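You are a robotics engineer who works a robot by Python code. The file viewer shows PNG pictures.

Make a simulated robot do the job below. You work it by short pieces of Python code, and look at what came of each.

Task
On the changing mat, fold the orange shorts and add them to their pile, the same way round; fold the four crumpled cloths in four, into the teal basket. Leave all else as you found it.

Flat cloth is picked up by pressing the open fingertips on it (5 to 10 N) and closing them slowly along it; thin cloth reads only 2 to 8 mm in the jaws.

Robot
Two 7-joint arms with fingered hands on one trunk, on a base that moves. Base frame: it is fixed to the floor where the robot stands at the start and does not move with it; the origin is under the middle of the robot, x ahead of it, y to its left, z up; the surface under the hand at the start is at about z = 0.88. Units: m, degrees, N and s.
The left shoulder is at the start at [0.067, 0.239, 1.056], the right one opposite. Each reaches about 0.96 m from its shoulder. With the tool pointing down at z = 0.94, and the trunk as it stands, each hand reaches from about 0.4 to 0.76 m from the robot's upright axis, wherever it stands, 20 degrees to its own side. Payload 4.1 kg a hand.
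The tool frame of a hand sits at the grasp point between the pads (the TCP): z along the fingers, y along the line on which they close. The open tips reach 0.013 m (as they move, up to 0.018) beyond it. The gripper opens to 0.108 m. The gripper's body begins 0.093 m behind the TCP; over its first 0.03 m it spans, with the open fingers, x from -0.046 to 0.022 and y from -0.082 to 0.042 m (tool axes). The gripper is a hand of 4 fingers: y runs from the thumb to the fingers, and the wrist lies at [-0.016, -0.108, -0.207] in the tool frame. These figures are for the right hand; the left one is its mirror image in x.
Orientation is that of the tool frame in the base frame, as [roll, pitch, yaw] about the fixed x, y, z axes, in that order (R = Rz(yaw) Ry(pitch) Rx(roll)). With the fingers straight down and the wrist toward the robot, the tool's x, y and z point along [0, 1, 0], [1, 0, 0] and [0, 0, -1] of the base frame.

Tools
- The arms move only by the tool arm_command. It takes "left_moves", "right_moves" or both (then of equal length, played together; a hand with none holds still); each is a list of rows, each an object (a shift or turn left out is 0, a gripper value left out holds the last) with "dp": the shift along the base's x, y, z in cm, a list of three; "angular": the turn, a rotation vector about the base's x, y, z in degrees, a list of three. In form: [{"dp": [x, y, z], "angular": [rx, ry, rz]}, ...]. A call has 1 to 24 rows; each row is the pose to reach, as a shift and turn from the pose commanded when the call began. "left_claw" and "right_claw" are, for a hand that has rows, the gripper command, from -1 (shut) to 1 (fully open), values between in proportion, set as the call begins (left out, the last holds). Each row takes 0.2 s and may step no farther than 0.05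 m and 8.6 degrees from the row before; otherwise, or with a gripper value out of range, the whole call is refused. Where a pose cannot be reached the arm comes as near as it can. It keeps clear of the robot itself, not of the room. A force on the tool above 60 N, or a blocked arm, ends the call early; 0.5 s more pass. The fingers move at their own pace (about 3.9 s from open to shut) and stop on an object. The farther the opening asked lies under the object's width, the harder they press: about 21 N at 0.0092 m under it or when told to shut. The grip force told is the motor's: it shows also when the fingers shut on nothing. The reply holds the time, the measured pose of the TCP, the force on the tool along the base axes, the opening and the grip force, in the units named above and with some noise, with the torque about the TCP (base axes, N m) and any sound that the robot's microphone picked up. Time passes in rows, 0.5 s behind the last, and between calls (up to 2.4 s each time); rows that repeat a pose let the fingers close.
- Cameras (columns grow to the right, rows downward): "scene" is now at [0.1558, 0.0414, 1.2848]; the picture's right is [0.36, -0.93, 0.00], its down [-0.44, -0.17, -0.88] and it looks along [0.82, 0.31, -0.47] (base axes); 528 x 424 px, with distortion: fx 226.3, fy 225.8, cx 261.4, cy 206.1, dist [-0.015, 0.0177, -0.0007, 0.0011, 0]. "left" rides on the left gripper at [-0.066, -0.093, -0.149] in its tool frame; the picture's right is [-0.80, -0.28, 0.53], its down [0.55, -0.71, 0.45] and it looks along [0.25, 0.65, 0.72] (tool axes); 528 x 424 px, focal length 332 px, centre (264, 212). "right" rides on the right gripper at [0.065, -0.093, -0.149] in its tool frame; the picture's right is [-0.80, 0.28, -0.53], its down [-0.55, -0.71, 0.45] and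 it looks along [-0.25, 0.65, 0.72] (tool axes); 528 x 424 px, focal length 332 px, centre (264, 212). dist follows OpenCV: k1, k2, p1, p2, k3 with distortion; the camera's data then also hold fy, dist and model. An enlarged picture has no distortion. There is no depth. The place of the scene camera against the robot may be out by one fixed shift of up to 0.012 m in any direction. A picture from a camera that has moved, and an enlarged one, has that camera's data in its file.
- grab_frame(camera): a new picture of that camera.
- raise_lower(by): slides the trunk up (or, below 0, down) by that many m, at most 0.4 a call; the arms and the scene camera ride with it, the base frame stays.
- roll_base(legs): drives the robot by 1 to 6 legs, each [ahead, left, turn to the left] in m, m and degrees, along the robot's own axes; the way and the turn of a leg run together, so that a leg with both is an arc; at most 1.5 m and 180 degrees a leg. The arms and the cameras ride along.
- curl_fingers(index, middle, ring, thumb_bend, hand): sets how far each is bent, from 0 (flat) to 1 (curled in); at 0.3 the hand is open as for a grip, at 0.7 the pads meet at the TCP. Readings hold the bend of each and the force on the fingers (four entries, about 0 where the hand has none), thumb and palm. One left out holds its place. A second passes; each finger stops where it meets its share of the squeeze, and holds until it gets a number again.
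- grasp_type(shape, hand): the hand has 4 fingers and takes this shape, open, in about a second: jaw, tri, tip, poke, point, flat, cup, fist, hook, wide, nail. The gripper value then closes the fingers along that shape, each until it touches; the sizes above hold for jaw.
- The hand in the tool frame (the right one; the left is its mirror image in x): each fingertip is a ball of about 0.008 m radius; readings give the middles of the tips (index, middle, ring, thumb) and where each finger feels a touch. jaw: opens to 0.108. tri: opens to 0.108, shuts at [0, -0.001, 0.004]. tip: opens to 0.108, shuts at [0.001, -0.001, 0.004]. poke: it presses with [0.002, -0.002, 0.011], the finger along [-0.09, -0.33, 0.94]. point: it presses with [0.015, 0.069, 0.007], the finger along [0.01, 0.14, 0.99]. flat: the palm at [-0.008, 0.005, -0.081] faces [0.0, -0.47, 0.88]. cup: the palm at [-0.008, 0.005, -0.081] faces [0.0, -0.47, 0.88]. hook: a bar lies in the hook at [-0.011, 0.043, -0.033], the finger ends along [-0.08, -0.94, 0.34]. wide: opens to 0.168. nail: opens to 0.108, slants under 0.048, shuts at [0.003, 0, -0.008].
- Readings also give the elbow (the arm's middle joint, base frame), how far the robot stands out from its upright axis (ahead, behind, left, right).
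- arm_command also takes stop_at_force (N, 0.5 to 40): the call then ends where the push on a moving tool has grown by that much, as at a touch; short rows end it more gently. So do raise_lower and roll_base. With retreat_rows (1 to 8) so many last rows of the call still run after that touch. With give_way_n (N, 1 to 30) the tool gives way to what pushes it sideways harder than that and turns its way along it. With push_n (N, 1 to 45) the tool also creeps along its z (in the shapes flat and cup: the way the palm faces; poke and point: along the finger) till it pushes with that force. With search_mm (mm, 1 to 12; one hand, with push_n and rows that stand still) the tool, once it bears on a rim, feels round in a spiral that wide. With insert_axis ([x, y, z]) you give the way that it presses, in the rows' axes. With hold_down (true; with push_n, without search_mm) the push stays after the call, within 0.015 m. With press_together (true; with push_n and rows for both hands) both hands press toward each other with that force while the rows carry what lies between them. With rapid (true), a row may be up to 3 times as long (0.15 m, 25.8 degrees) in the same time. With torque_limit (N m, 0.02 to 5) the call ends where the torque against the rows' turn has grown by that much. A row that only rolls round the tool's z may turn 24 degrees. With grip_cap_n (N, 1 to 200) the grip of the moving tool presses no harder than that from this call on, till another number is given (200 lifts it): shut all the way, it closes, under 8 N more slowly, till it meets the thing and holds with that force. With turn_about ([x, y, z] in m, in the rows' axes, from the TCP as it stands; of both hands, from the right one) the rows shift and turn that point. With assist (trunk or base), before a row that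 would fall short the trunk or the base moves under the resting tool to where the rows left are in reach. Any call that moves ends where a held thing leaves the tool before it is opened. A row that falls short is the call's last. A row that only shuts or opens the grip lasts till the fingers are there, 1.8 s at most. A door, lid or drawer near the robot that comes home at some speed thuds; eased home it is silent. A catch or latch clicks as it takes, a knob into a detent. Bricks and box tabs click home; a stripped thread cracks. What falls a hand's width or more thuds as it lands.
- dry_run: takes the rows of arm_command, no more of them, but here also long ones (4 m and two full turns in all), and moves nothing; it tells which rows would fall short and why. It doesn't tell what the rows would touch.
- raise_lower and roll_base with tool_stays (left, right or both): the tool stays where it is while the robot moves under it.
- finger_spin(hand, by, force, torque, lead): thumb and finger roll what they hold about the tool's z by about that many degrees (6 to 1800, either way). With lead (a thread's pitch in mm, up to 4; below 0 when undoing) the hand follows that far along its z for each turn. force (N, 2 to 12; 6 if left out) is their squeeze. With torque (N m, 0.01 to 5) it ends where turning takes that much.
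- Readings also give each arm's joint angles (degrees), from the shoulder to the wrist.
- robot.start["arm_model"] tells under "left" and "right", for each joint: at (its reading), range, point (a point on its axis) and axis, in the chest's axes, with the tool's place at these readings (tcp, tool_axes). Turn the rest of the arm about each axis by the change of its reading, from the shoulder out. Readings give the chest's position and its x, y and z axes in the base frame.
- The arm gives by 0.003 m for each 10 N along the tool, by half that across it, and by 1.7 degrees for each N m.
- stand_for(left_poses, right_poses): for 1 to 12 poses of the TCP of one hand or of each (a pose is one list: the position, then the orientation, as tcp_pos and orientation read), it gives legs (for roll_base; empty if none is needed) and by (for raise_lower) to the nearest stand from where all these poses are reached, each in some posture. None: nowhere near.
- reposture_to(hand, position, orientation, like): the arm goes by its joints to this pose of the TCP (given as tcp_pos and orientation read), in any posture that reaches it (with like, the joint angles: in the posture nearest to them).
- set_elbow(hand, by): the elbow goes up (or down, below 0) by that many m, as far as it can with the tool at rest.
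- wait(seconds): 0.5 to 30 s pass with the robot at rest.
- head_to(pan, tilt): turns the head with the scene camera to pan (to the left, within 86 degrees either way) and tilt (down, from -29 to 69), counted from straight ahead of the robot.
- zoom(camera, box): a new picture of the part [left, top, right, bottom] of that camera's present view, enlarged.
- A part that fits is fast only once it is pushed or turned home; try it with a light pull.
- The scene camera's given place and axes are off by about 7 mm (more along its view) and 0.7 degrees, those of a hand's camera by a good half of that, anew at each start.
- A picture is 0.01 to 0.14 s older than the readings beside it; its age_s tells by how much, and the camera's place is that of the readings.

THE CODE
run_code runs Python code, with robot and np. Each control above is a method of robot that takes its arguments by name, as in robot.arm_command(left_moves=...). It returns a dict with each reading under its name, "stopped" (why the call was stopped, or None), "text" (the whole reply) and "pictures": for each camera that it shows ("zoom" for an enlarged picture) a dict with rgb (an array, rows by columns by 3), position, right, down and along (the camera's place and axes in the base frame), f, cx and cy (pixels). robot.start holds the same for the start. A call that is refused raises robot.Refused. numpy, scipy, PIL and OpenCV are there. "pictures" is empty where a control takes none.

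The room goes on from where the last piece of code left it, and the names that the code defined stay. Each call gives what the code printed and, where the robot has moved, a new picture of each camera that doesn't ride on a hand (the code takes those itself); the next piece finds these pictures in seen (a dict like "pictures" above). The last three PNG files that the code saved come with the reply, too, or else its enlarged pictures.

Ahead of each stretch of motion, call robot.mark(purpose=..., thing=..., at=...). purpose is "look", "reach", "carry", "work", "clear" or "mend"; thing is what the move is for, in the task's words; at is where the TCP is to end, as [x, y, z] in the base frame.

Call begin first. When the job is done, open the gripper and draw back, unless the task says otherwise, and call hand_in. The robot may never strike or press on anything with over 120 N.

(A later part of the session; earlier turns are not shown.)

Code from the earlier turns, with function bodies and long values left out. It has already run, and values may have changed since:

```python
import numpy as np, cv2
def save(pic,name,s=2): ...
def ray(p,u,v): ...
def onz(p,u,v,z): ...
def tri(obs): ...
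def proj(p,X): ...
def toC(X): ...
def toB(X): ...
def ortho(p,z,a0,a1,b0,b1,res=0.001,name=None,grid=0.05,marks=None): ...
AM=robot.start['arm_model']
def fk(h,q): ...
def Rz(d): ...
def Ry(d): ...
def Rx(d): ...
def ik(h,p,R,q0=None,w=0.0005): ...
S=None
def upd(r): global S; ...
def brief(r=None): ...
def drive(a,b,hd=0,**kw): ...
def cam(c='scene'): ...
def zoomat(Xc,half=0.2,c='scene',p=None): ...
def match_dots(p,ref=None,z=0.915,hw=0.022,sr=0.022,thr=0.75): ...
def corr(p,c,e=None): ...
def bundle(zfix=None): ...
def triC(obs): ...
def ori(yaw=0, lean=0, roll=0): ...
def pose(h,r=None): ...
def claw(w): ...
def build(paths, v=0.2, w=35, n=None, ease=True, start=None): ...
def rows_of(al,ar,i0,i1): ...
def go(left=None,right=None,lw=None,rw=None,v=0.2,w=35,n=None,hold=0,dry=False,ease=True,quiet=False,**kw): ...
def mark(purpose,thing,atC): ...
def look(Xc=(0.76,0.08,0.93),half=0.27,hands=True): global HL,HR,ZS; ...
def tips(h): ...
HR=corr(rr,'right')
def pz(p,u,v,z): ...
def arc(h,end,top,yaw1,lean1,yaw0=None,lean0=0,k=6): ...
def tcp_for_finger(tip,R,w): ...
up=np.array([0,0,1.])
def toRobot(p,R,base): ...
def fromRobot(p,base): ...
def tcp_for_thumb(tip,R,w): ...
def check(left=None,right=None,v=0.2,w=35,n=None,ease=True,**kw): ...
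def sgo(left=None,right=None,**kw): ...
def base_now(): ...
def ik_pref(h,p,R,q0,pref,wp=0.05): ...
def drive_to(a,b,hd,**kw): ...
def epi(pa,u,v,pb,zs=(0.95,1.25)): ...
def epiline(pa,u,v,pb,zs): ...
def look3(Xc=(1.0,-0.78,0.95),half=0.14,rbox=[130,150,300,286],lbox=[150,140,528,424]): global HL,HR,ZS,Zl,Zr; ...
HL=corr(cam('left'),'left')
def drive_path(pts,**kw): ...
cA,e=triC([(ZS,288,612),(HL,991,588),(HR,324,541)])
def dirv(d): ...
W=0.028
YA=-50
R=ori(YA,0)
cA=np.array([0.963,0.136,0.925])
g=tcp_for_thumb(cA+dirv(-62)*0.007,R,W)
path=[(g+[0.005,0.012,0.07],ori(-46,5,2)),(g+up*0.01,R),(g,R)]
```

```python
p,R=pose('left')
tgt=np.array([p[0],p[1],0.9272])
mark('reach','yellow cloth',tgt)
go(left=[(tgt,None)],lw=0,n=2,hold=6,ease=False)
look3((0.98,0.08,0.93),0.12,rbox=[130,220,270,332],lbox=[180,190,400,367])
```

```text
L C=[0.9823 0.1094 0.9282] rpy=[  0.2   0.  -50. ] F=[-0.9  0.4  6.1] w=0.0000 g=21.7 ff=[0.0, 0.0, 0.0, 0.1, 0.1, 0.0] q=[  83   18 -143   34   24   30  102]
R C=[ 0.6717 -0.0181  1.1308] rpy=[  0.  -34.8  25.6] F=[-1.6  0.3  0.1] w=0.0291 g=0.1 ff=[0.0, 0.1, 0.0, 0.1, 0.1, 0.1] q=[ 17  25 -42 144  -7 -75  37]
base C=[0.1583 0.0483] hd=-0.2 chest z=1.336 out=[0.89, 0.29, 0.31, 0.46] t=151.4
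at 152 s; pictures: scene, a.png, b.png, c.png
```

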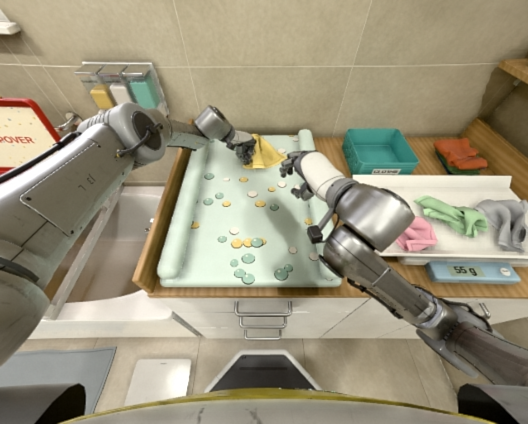

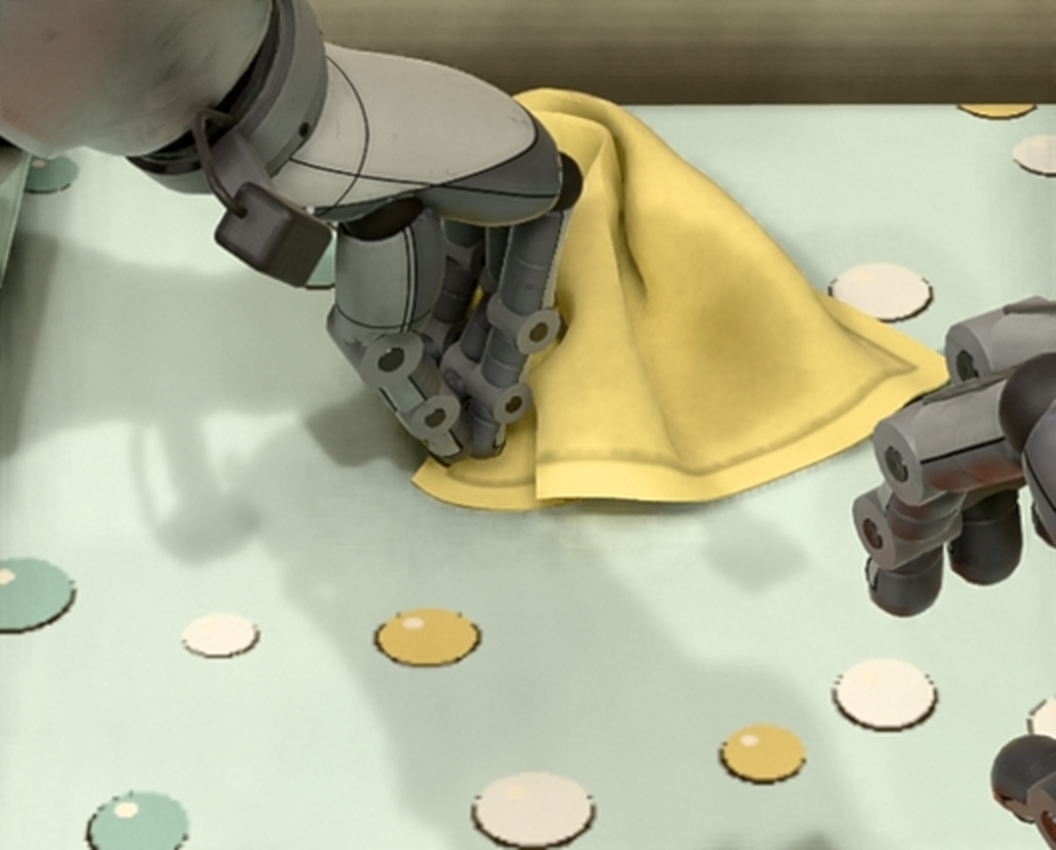

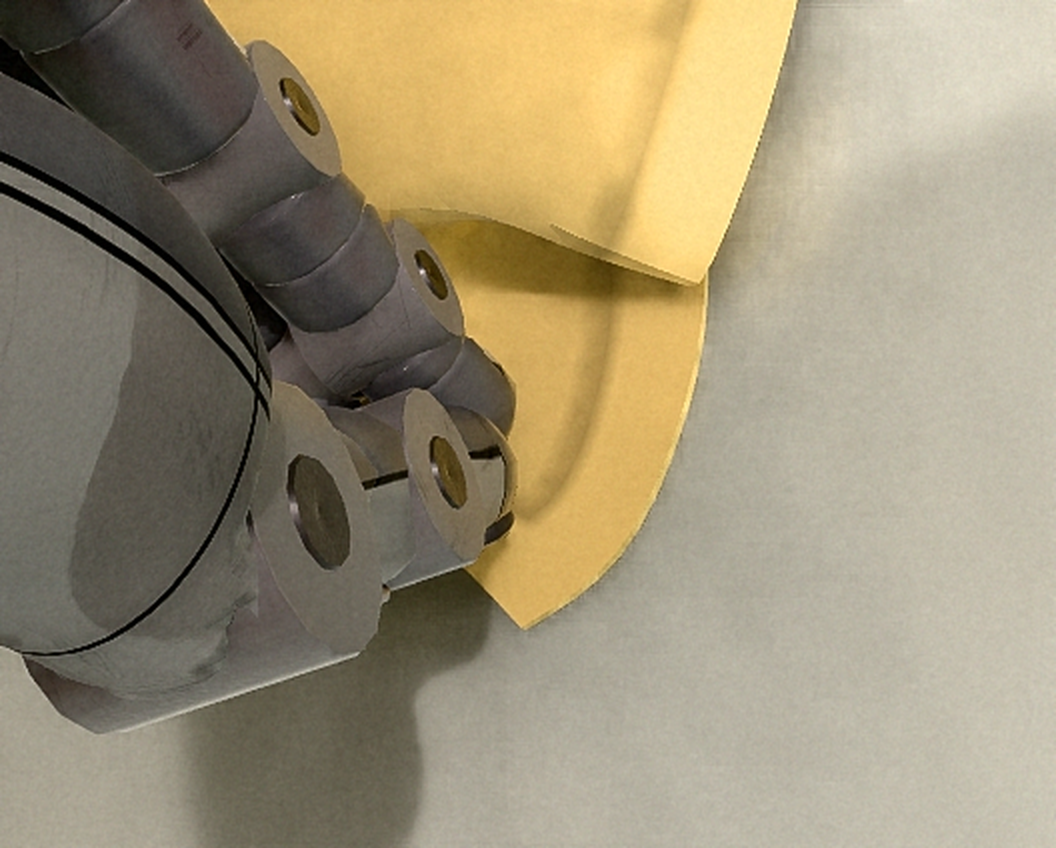

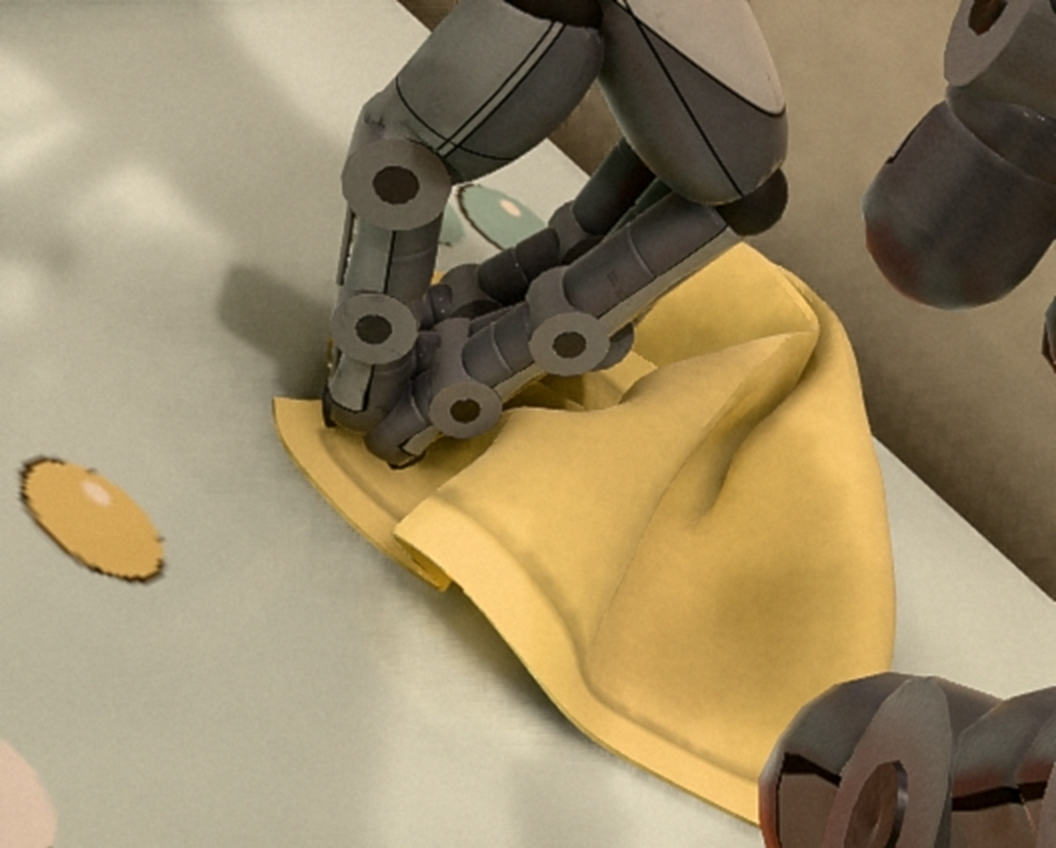

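```python
B=np.array([1.021,-0.057,0.92])
for yaw in [0,20,35,50,65]:
    R=ori(yaw,0)
    g=B+dirv(83)*0.026; g[2]=0.928
    print(yaw,check(right=[(g+up*0.08,R),(g,R)]))
```

```text
0 True
20 True
DRY 16 rows: right hand would fall short: row 15, 16 (row 15: the arm is stretched; short by 0.007 m and 0.0 degrees; the last pose is in reach with the trunk moved by -0.05 m; with assist the robot looks for a place from which the rows are in reach)
35 False
DRY 16 rows: right hand would fall short: row 13, 14, 15, 16 (row 13: the arm is stretched; short by 0.008 m and 1.0 degrees; the last pose is in reach with the trunk moved by -0.15 m; with assist the robot looks for a place from which the rows are in reach)
50 False
DRY 16 rows: right hand would fall short: row 12, 13, 14, 15, 16 (row 12: the arm is stretched; short by 0.014 m and 3.0 degrees; no clear posture reaches the last pose from here; it does with the base 0.1 m ahead and 0.0 to the left and the trunk moved by -0.15; with assist the robot looks for a place from which the rows are in reach)
65 False
at 152 s; pictures: scene
```

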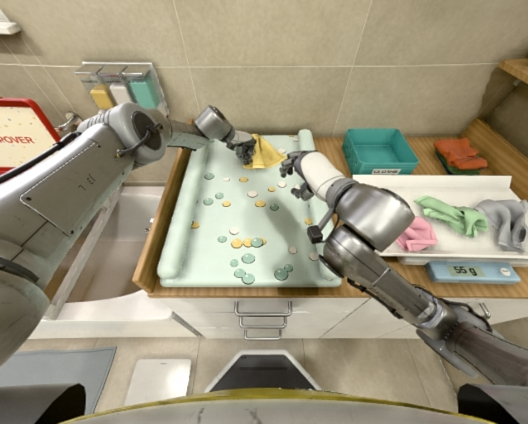

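```python
print(np.array(AM['right']['point']).round(3))
p,R=pose('left')
eL=np.array([0.79,0.205,0.95])
mark('work','yellow cloth',eL)
pr,Rr=pose('right')
sgo(left=[(p+[-0.015,0.012,0.02],R),(eL,ori(-45))],right=[(pr+[0.02,0,-0.005],ori(28,32)),((0.83,-0.05,1.05),ori(50,12))],v=0.15)
look((0.9,0.08,0.93),0.2)
```

```text
[[ 0.067 -0.168  0.   ]
 [ 0.087 -0.233  0.027]
 [ 0.186 -0.272  0.073]
 [ 0.421 -0.333  0.189]
 [ 0.431 -0.228  0.22 ]
 [ 0.446 -0.006  0.291]
 [ 0.479 -0.006  0.248]]
L C=[0.7881 0.2066 0.9475] rpy=[  0.1   0.1 -45.3] F=[-1.2  1.2 -1.4] w=0.0000 g=10.2 ff=[0.0, 0.0, 0.0, 0.1, 0.0, 0.1] q=[  86   55 -127  101    5  -10   95]
R C=[ 0.83   -0.0494  1.0499] rpy=[ -0.  -12.1  50.1] F=[-0.7  1.1  1.8] w=0.0291 g=0.0 ff=[0.1, 0.0, 0.0, 0.0, 0.1, 0.0] q=[ 41  40 -39 109  53 -60   8]
base C=[0.1583 0.0483] hd=-0.2 chest z=1.336 out=[0.74, 0.29, 0.53, 0.52] t=154.2
at 154 s; pictures: scene, a.png, b.png, c.png
```

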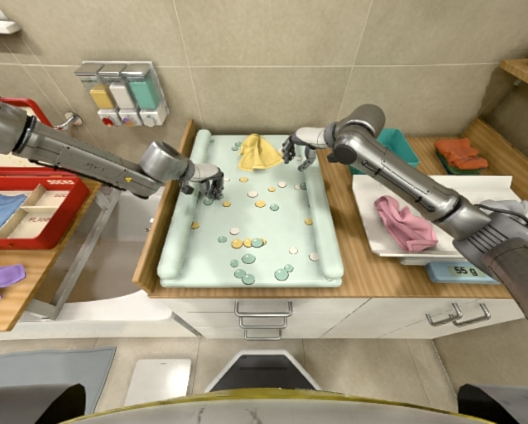

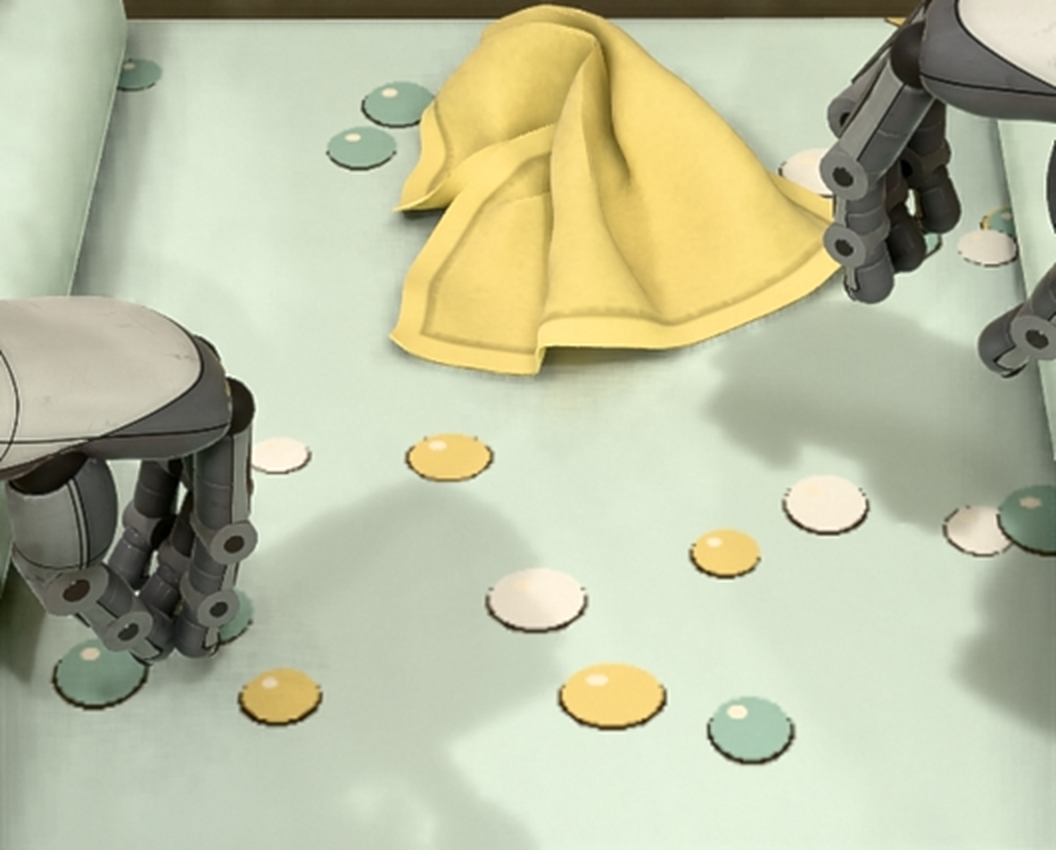

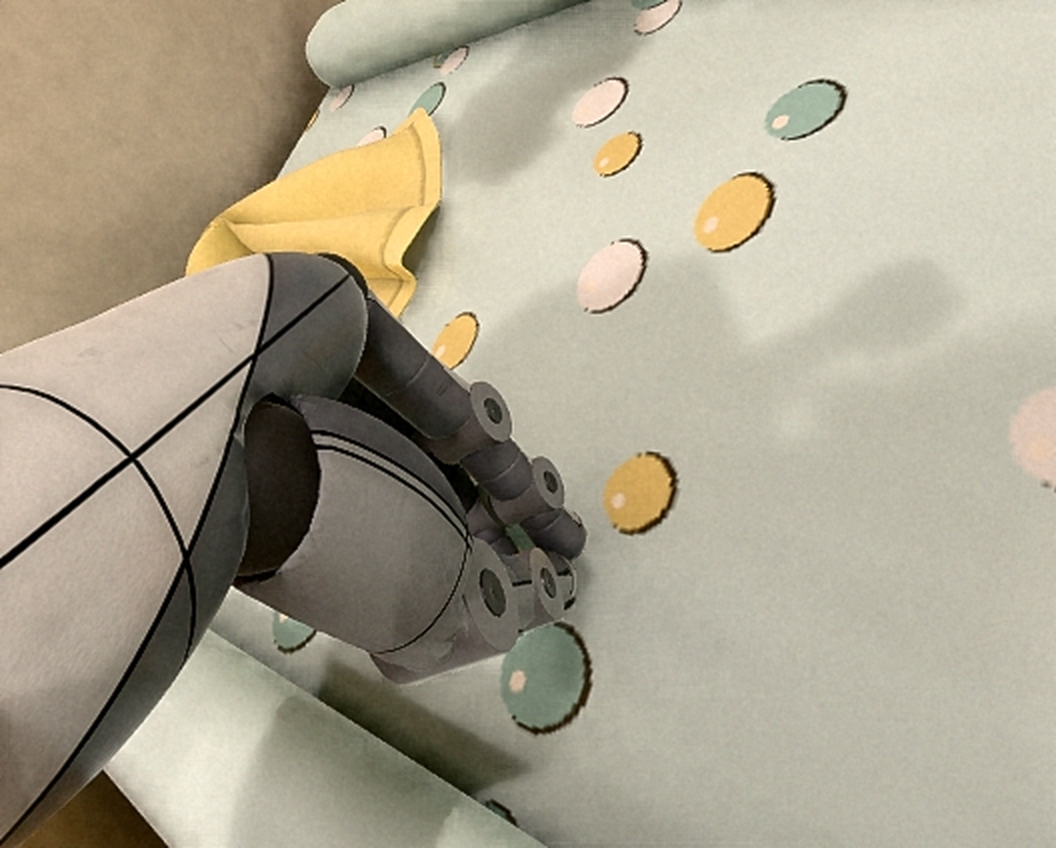

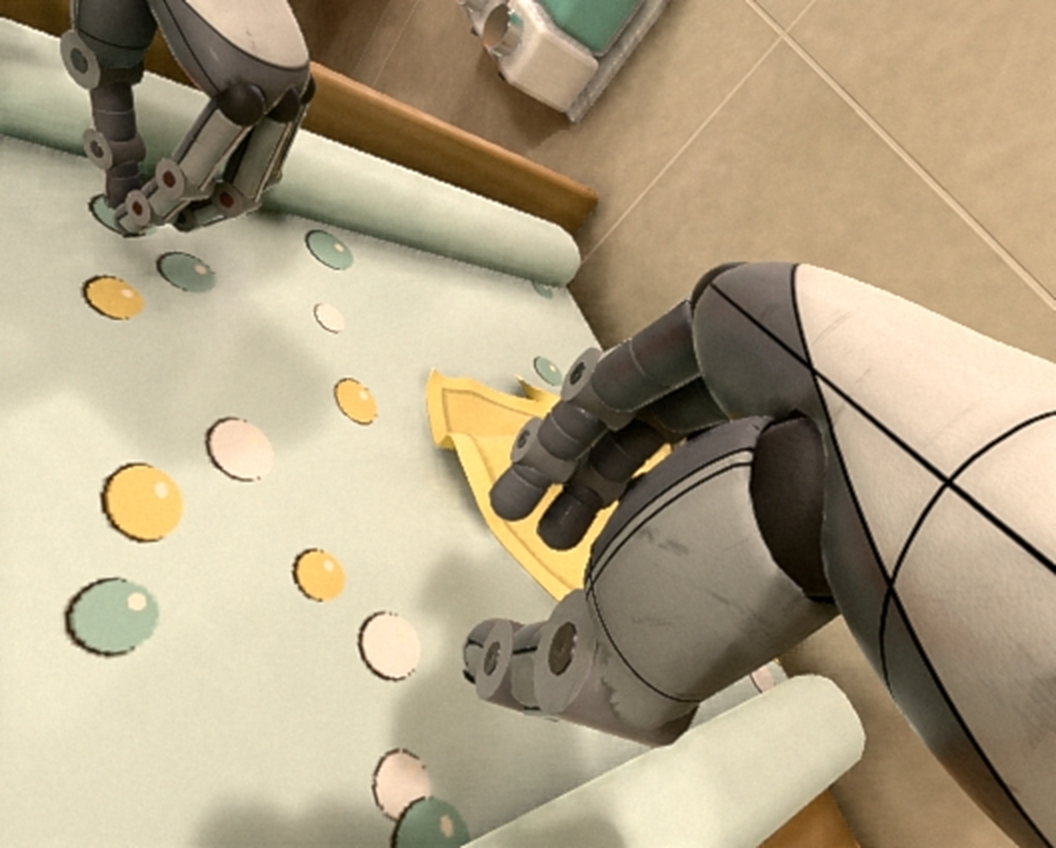

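```python
print(triC([(ZS,389,337),(HR,434,370)]))
print(triC([(ZS,392,209),(HR,517,377)]))
print(pz(HL,421,108,0.92))
ZS=corr(zoomat((1.03,0.04,0.93),0.13),'scene');save(ZS,'a.png')
ortho(ZS,0.919,0.90,1.16,-0.10,0.18,0.0003,'b.png',grid=0.02);
```

```text
(array([0.9563, 0.1443, 0.9222]), array([0.0009, 0.0009]))
(array([1.0332, 0.148 , 0.9225]), array([0.0004, 0.0004]))
[ 1.0188 -0.0513  0.92  ]
at 154 s; pictures: a.png, b.png
```

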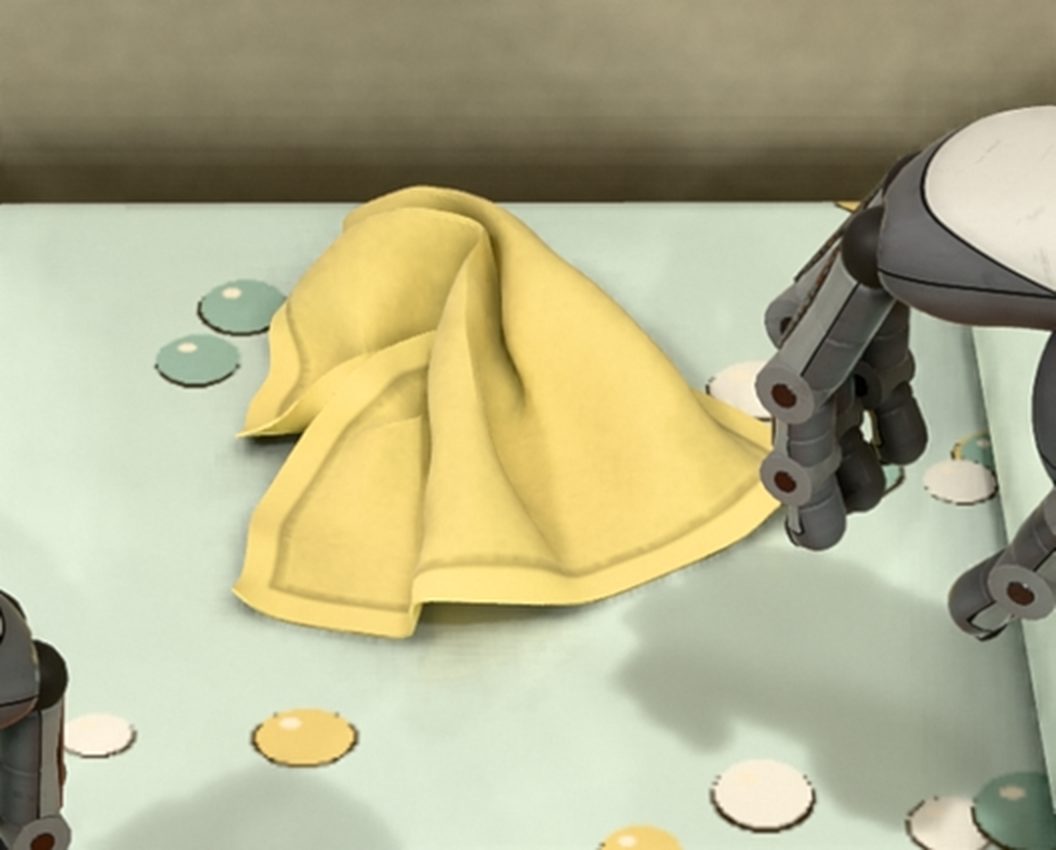

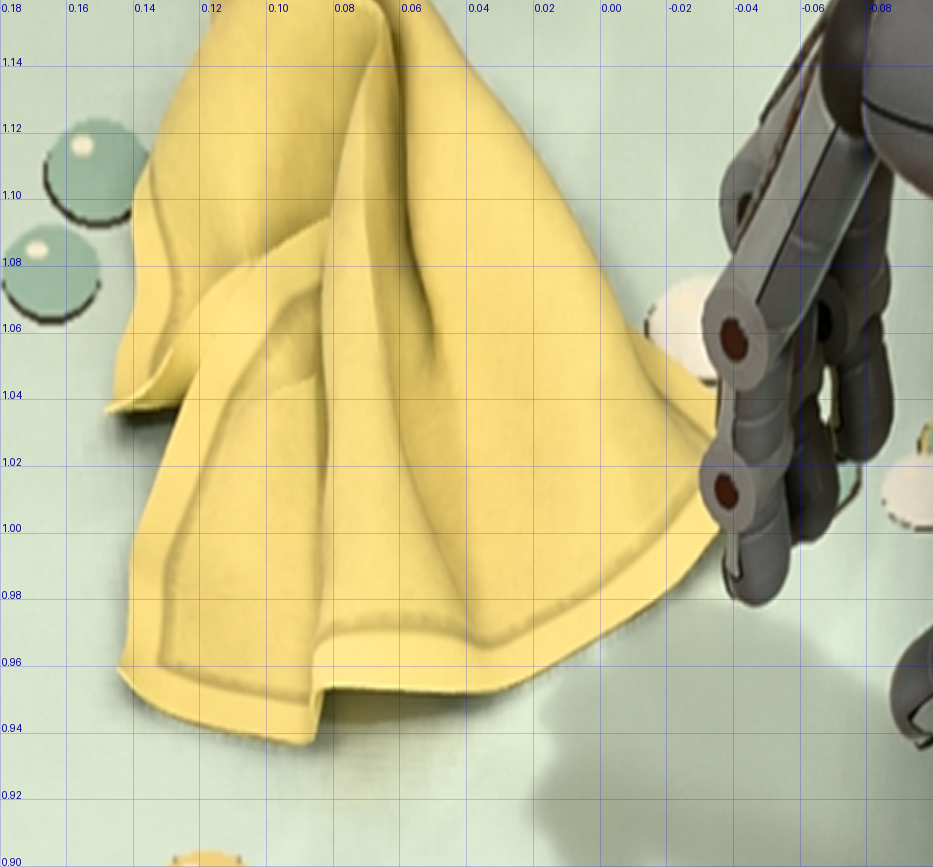

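```python
W=0.035;R=ori(-44,2)
g=tcp_for_thumb([0.9645,0.1335,0.925],R,W);g[2]=0.9262
print(g)
mark('mend','yellow cloth',g)
sgo(left=[(g+[-0.03,0.012,0.035],R),(g+up*0.012,R)],lw=W,v=0.2)
F0=toC(S['left_ft_force'])
go(left=[(g,R)],n=2,hold=2,ease=False)
print(tips('left'))
look3((0.98,0.10,0.93),0.1,rbox=[160,140,300,252],lbox=[180,190,400,367])
```

```text
[0.9828 0.1159 0.9262]
L C=[0.9835 0.1164 0.9378] rpy=[ -0.1  -2.3 -43.6] F=[-0.7  0.9 -0.4] w=0.0351 g=0.1 ff=[0.0, 0.0, 0.0, 0.0, 0.0, 0.0] q=[  85   24 -137   46   22   19  103]
R C=[ 0.8303 -0.0497  1.05  ] rpy=[ -0.1 -12.2  50.1] F=[-1.   0.6  1.8] w=0.0291 g=0.1 ff=[0.1, 0.0, 0.0, 0.0, 0.1, 0.1] q=[ 41  40 -39 109  53 -60   8]
base C=[0.1583 0.0483] hd=-0.2 chest z=1.336 out=[0.9, 0.29, 0.34, 0.52] t=156.8
L C=[0.9829 0.1163 0.9297] rpy=[  0.1  -1.7 -44.1] F=[-1.2  2.8  7.1] w=0.0360 g=0.1 ff=[0.0, 0.0, 0.0, 0.1, 1.7, 0.0] q=[  83   23 -135   42   16   22  107]
R C=[ 0.8301 -0.0498  1.0498] rpy=[ -0.1 -12.2  50.1] F=[-1.5 -0.1  1.6] w=0.0291 g=0.1 ff=[0.0, 0.0, 0.0, 0.0, 0.1, 0.1] q=[ 41  40 -39 109  53 -60   8]
base C=[0.1583 0.0483] hd=-0.1 chest z=1.336 out=[0.9, 0.29, 0.34, 0.52] t=158.1
[[0.9945 0.0917 0.9262]
 [1.0084 0.106  0.9261]
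 [1.0205 0.1184 0.9301]
 [0.9655 0.1357 0.9258]]
at 158 s; pictures: scene, a.png, b.png, c.png
```

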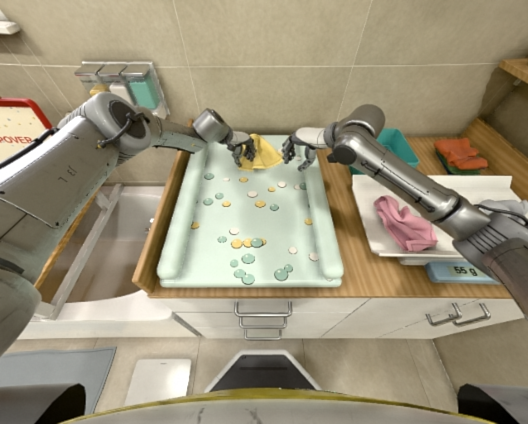

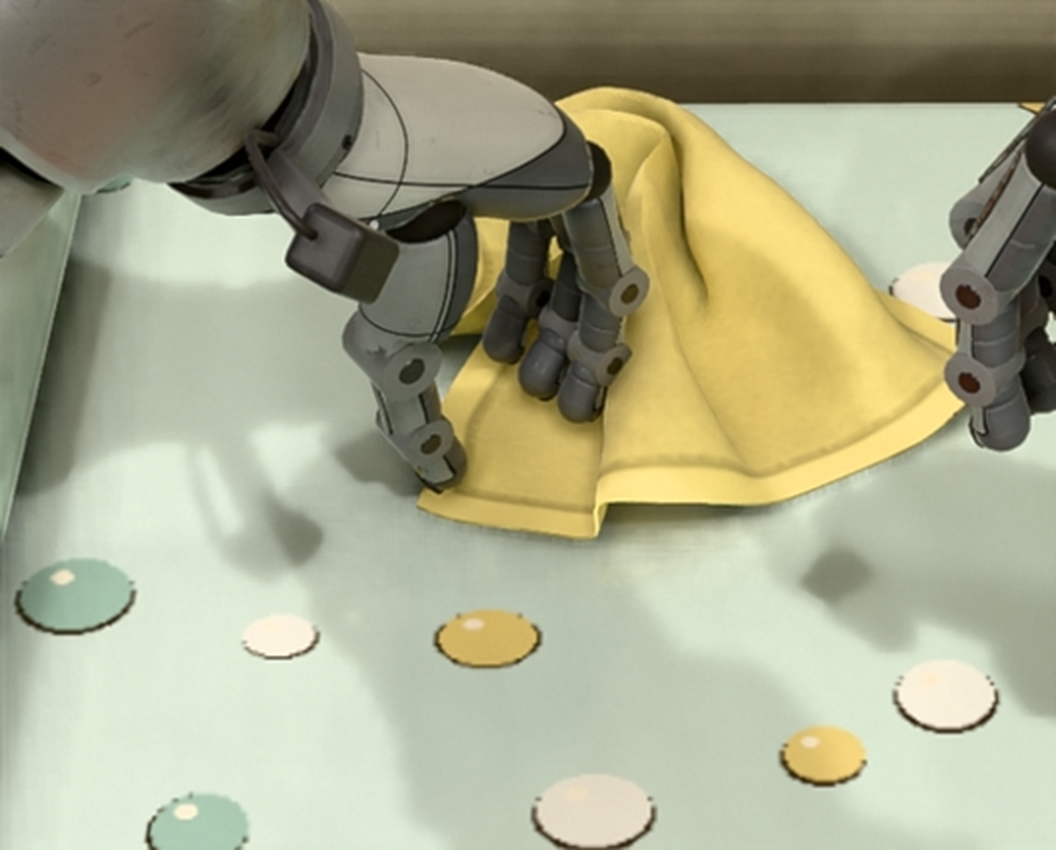

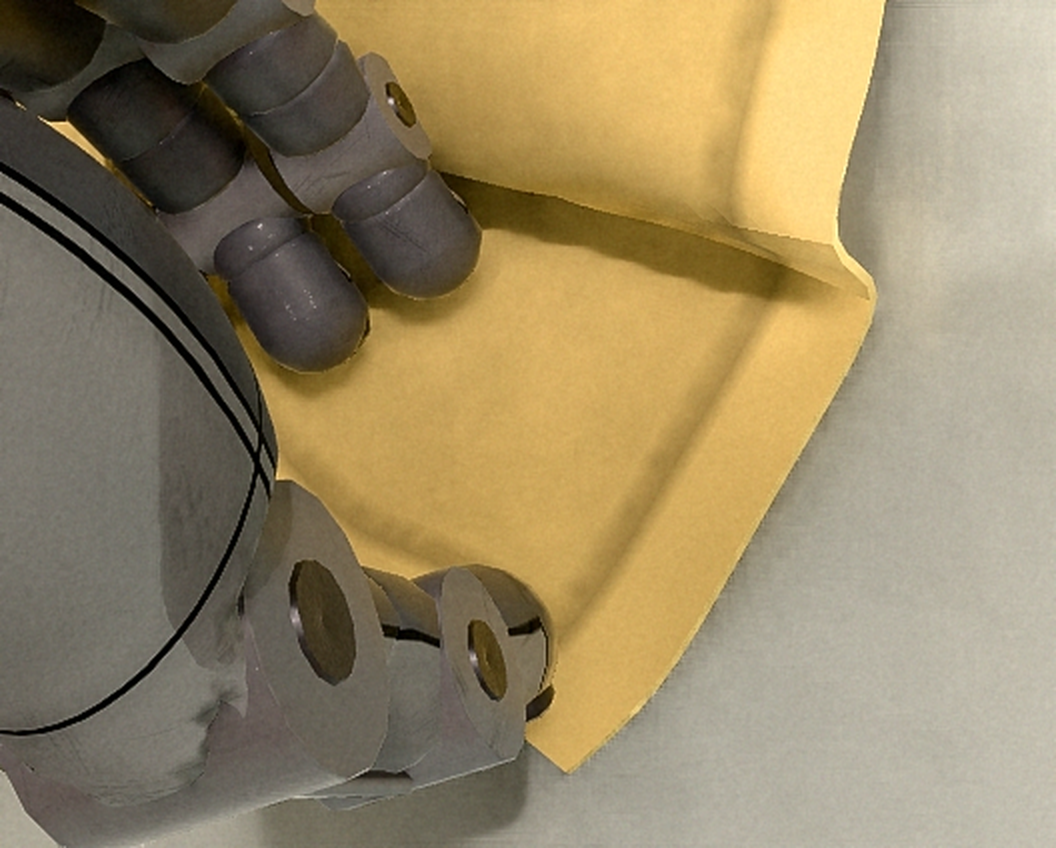

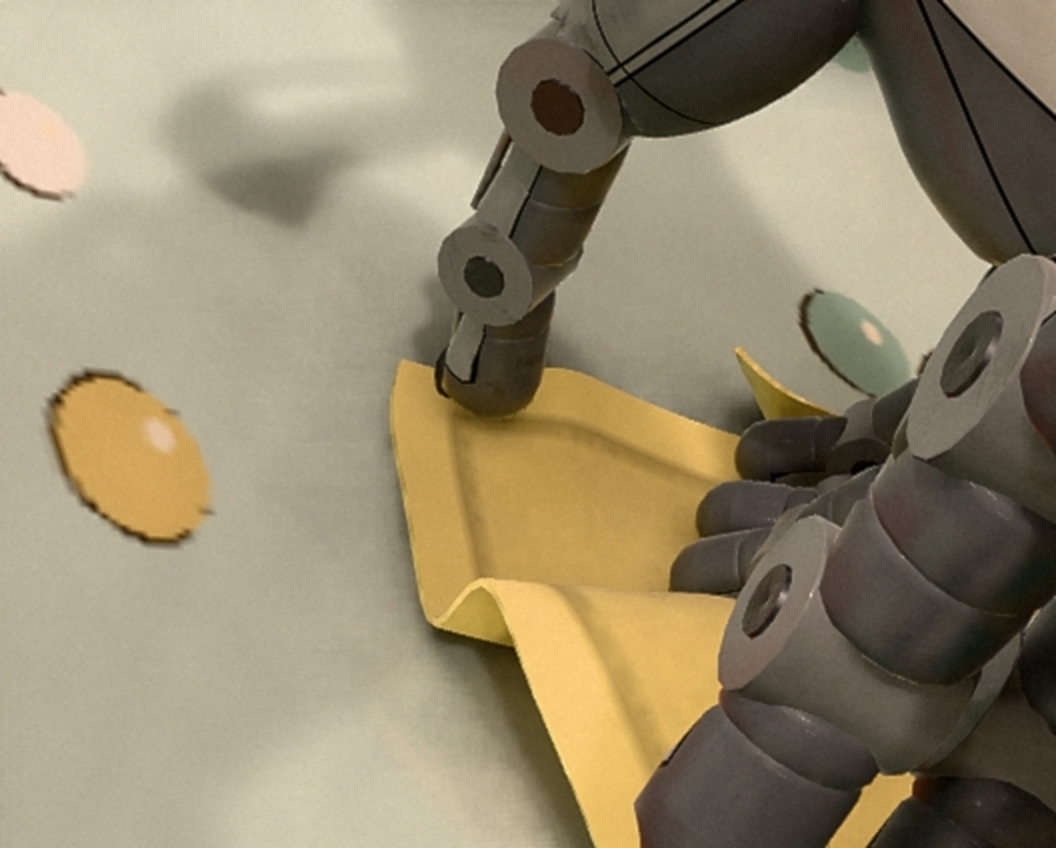

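```python
def shut(hands,n=8,dz=0.0,**kw):
    a={}
    for h in hands:
        a[h+'_moves']=[{'dp':[0,0,dz*100*min(1,(i+1)/max(1,n-2))]} for i in range(n)];a[h+'_claw']=-1
    r=upd(robot.arm_command(**a,**kw));brief();return r
shut(['left'],8,dz=-0.0007)
print(tips('left'))
look3((0.98,0.10,0.93),0.1,rbox=[160,140,300,252],lbox=[180,190,400,367])
```

```text
L C=[0.9837 0.1147 0.9299] rpy=[  0.   -2.  -44.1] F=[-0.1  0.   8. ] w=0.0000 g=20.8 ff=[0.1, 0.0, 0.1, 0.0, 0.1, 0.1] q=[  82   23 -130   39    7   23  112]
R C=[ 0.8299 -0.0501  1.0501] rpy=[ -0.1 -12.2  50.1] F=[-1.6 -0.   1.4] w=0.0291 g=0.1 ff=[0.1, 0.1, 0.1, 0.0, 0.1, 0.0] q=[ 41  40 -39 109  53 -60   8]
base C=[0.1583 0.0483] hd=-0.2 chest z=1.335 out=[0.88, 0.29, 0.35, 0.52] t=162.0
[[0.9785 0.1075 0.9257]
 [0.9899 0.1198 0.9249]
 [1.0032 0.1348 0.9301]
 [0.9795 0.1164 0.927 ]]
at 162 s; pictures: scene, a.png, b.png, c.png
```

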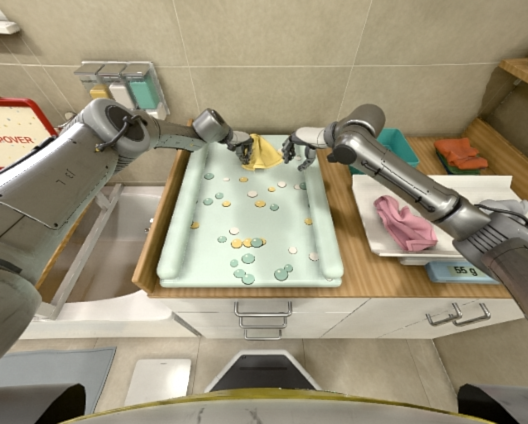

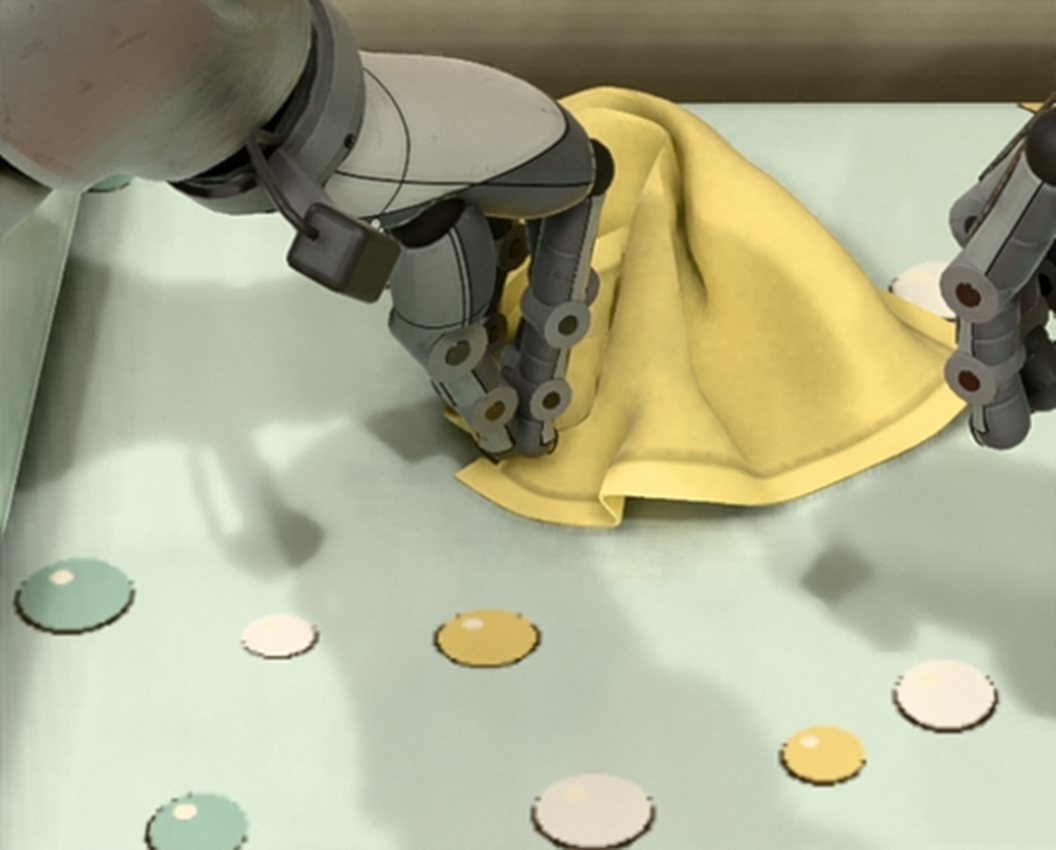

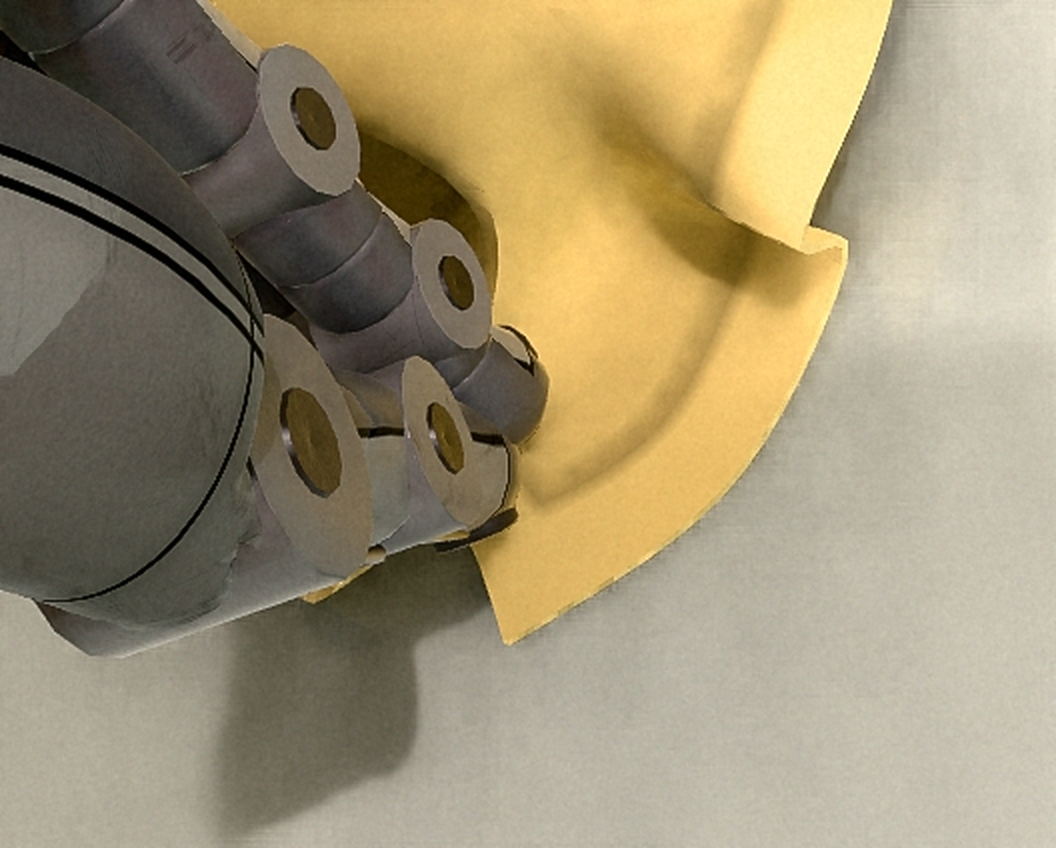

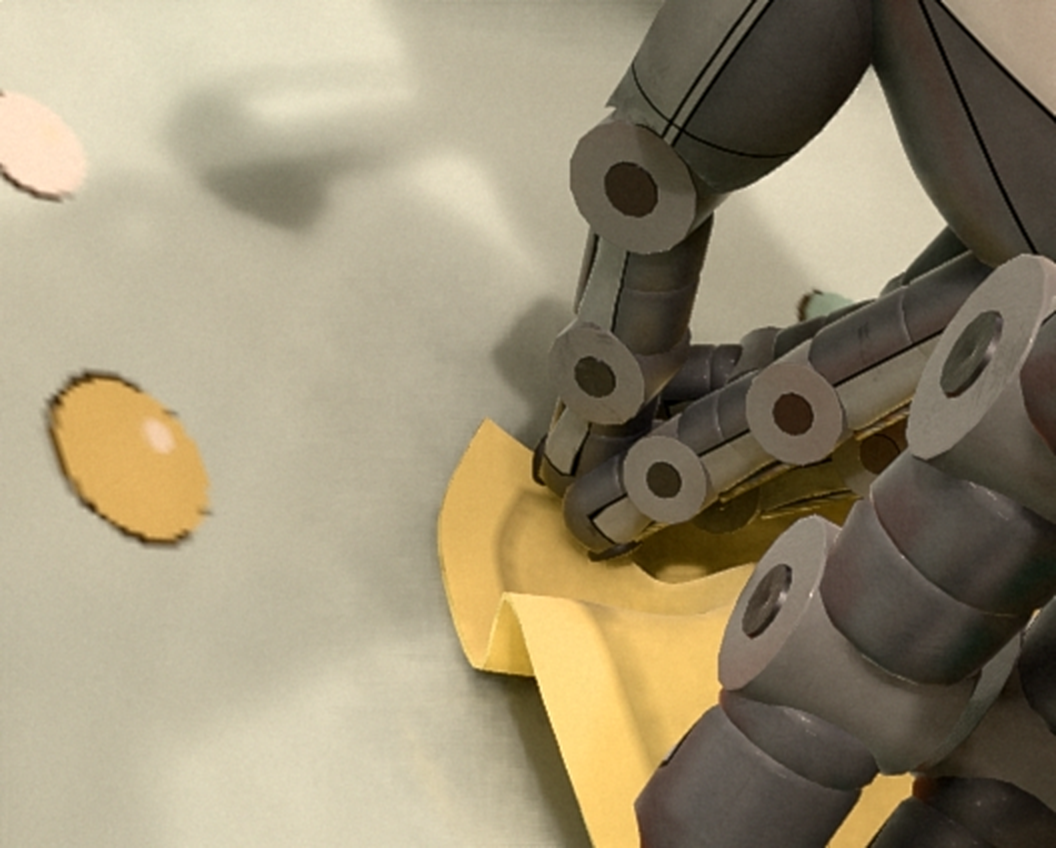

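```python
p,R=pose('left')
e=p+[-0.012,0.008,0.035]
mark('work','yellow cloth',e)
go(left=[(e,R)],v=0.08)
look3((0.98,0.10,0.94),0.1,rbox=[160,120,300,232],lbox=[180,190,400,367])
```

```text
L C=[0.9702 0.1244 0.961 ] rpy=[ -0.   -1.9 -44.1] F=[-1.3  1.1  0.4] w=0.0000 g=6.6 ff=[0.0, 0.0, 0.0, 0.1, 0.0, 0.1] q=[  86   29 -130   52    4   18  114]
R C=[ 0.8305 -0.0497  1.0499] rpy=[ -0.1 -12.2  50.1] F=[-2.1  0.4  1.1] w=0.0291 g=0.1 ff=[0.0, 0.0, 0.0, 0.0, 0.1, 0.0] q=[ 41  40 -39 109  53 -60   8]
base C=[0.1583 0.0483] hd=-0.2 chest z=1.335 out=[0.87, 0.29, 0.38, 0.52] t=163.3
at 164 s; pictures: scene, a.png, b.png, c.png
```

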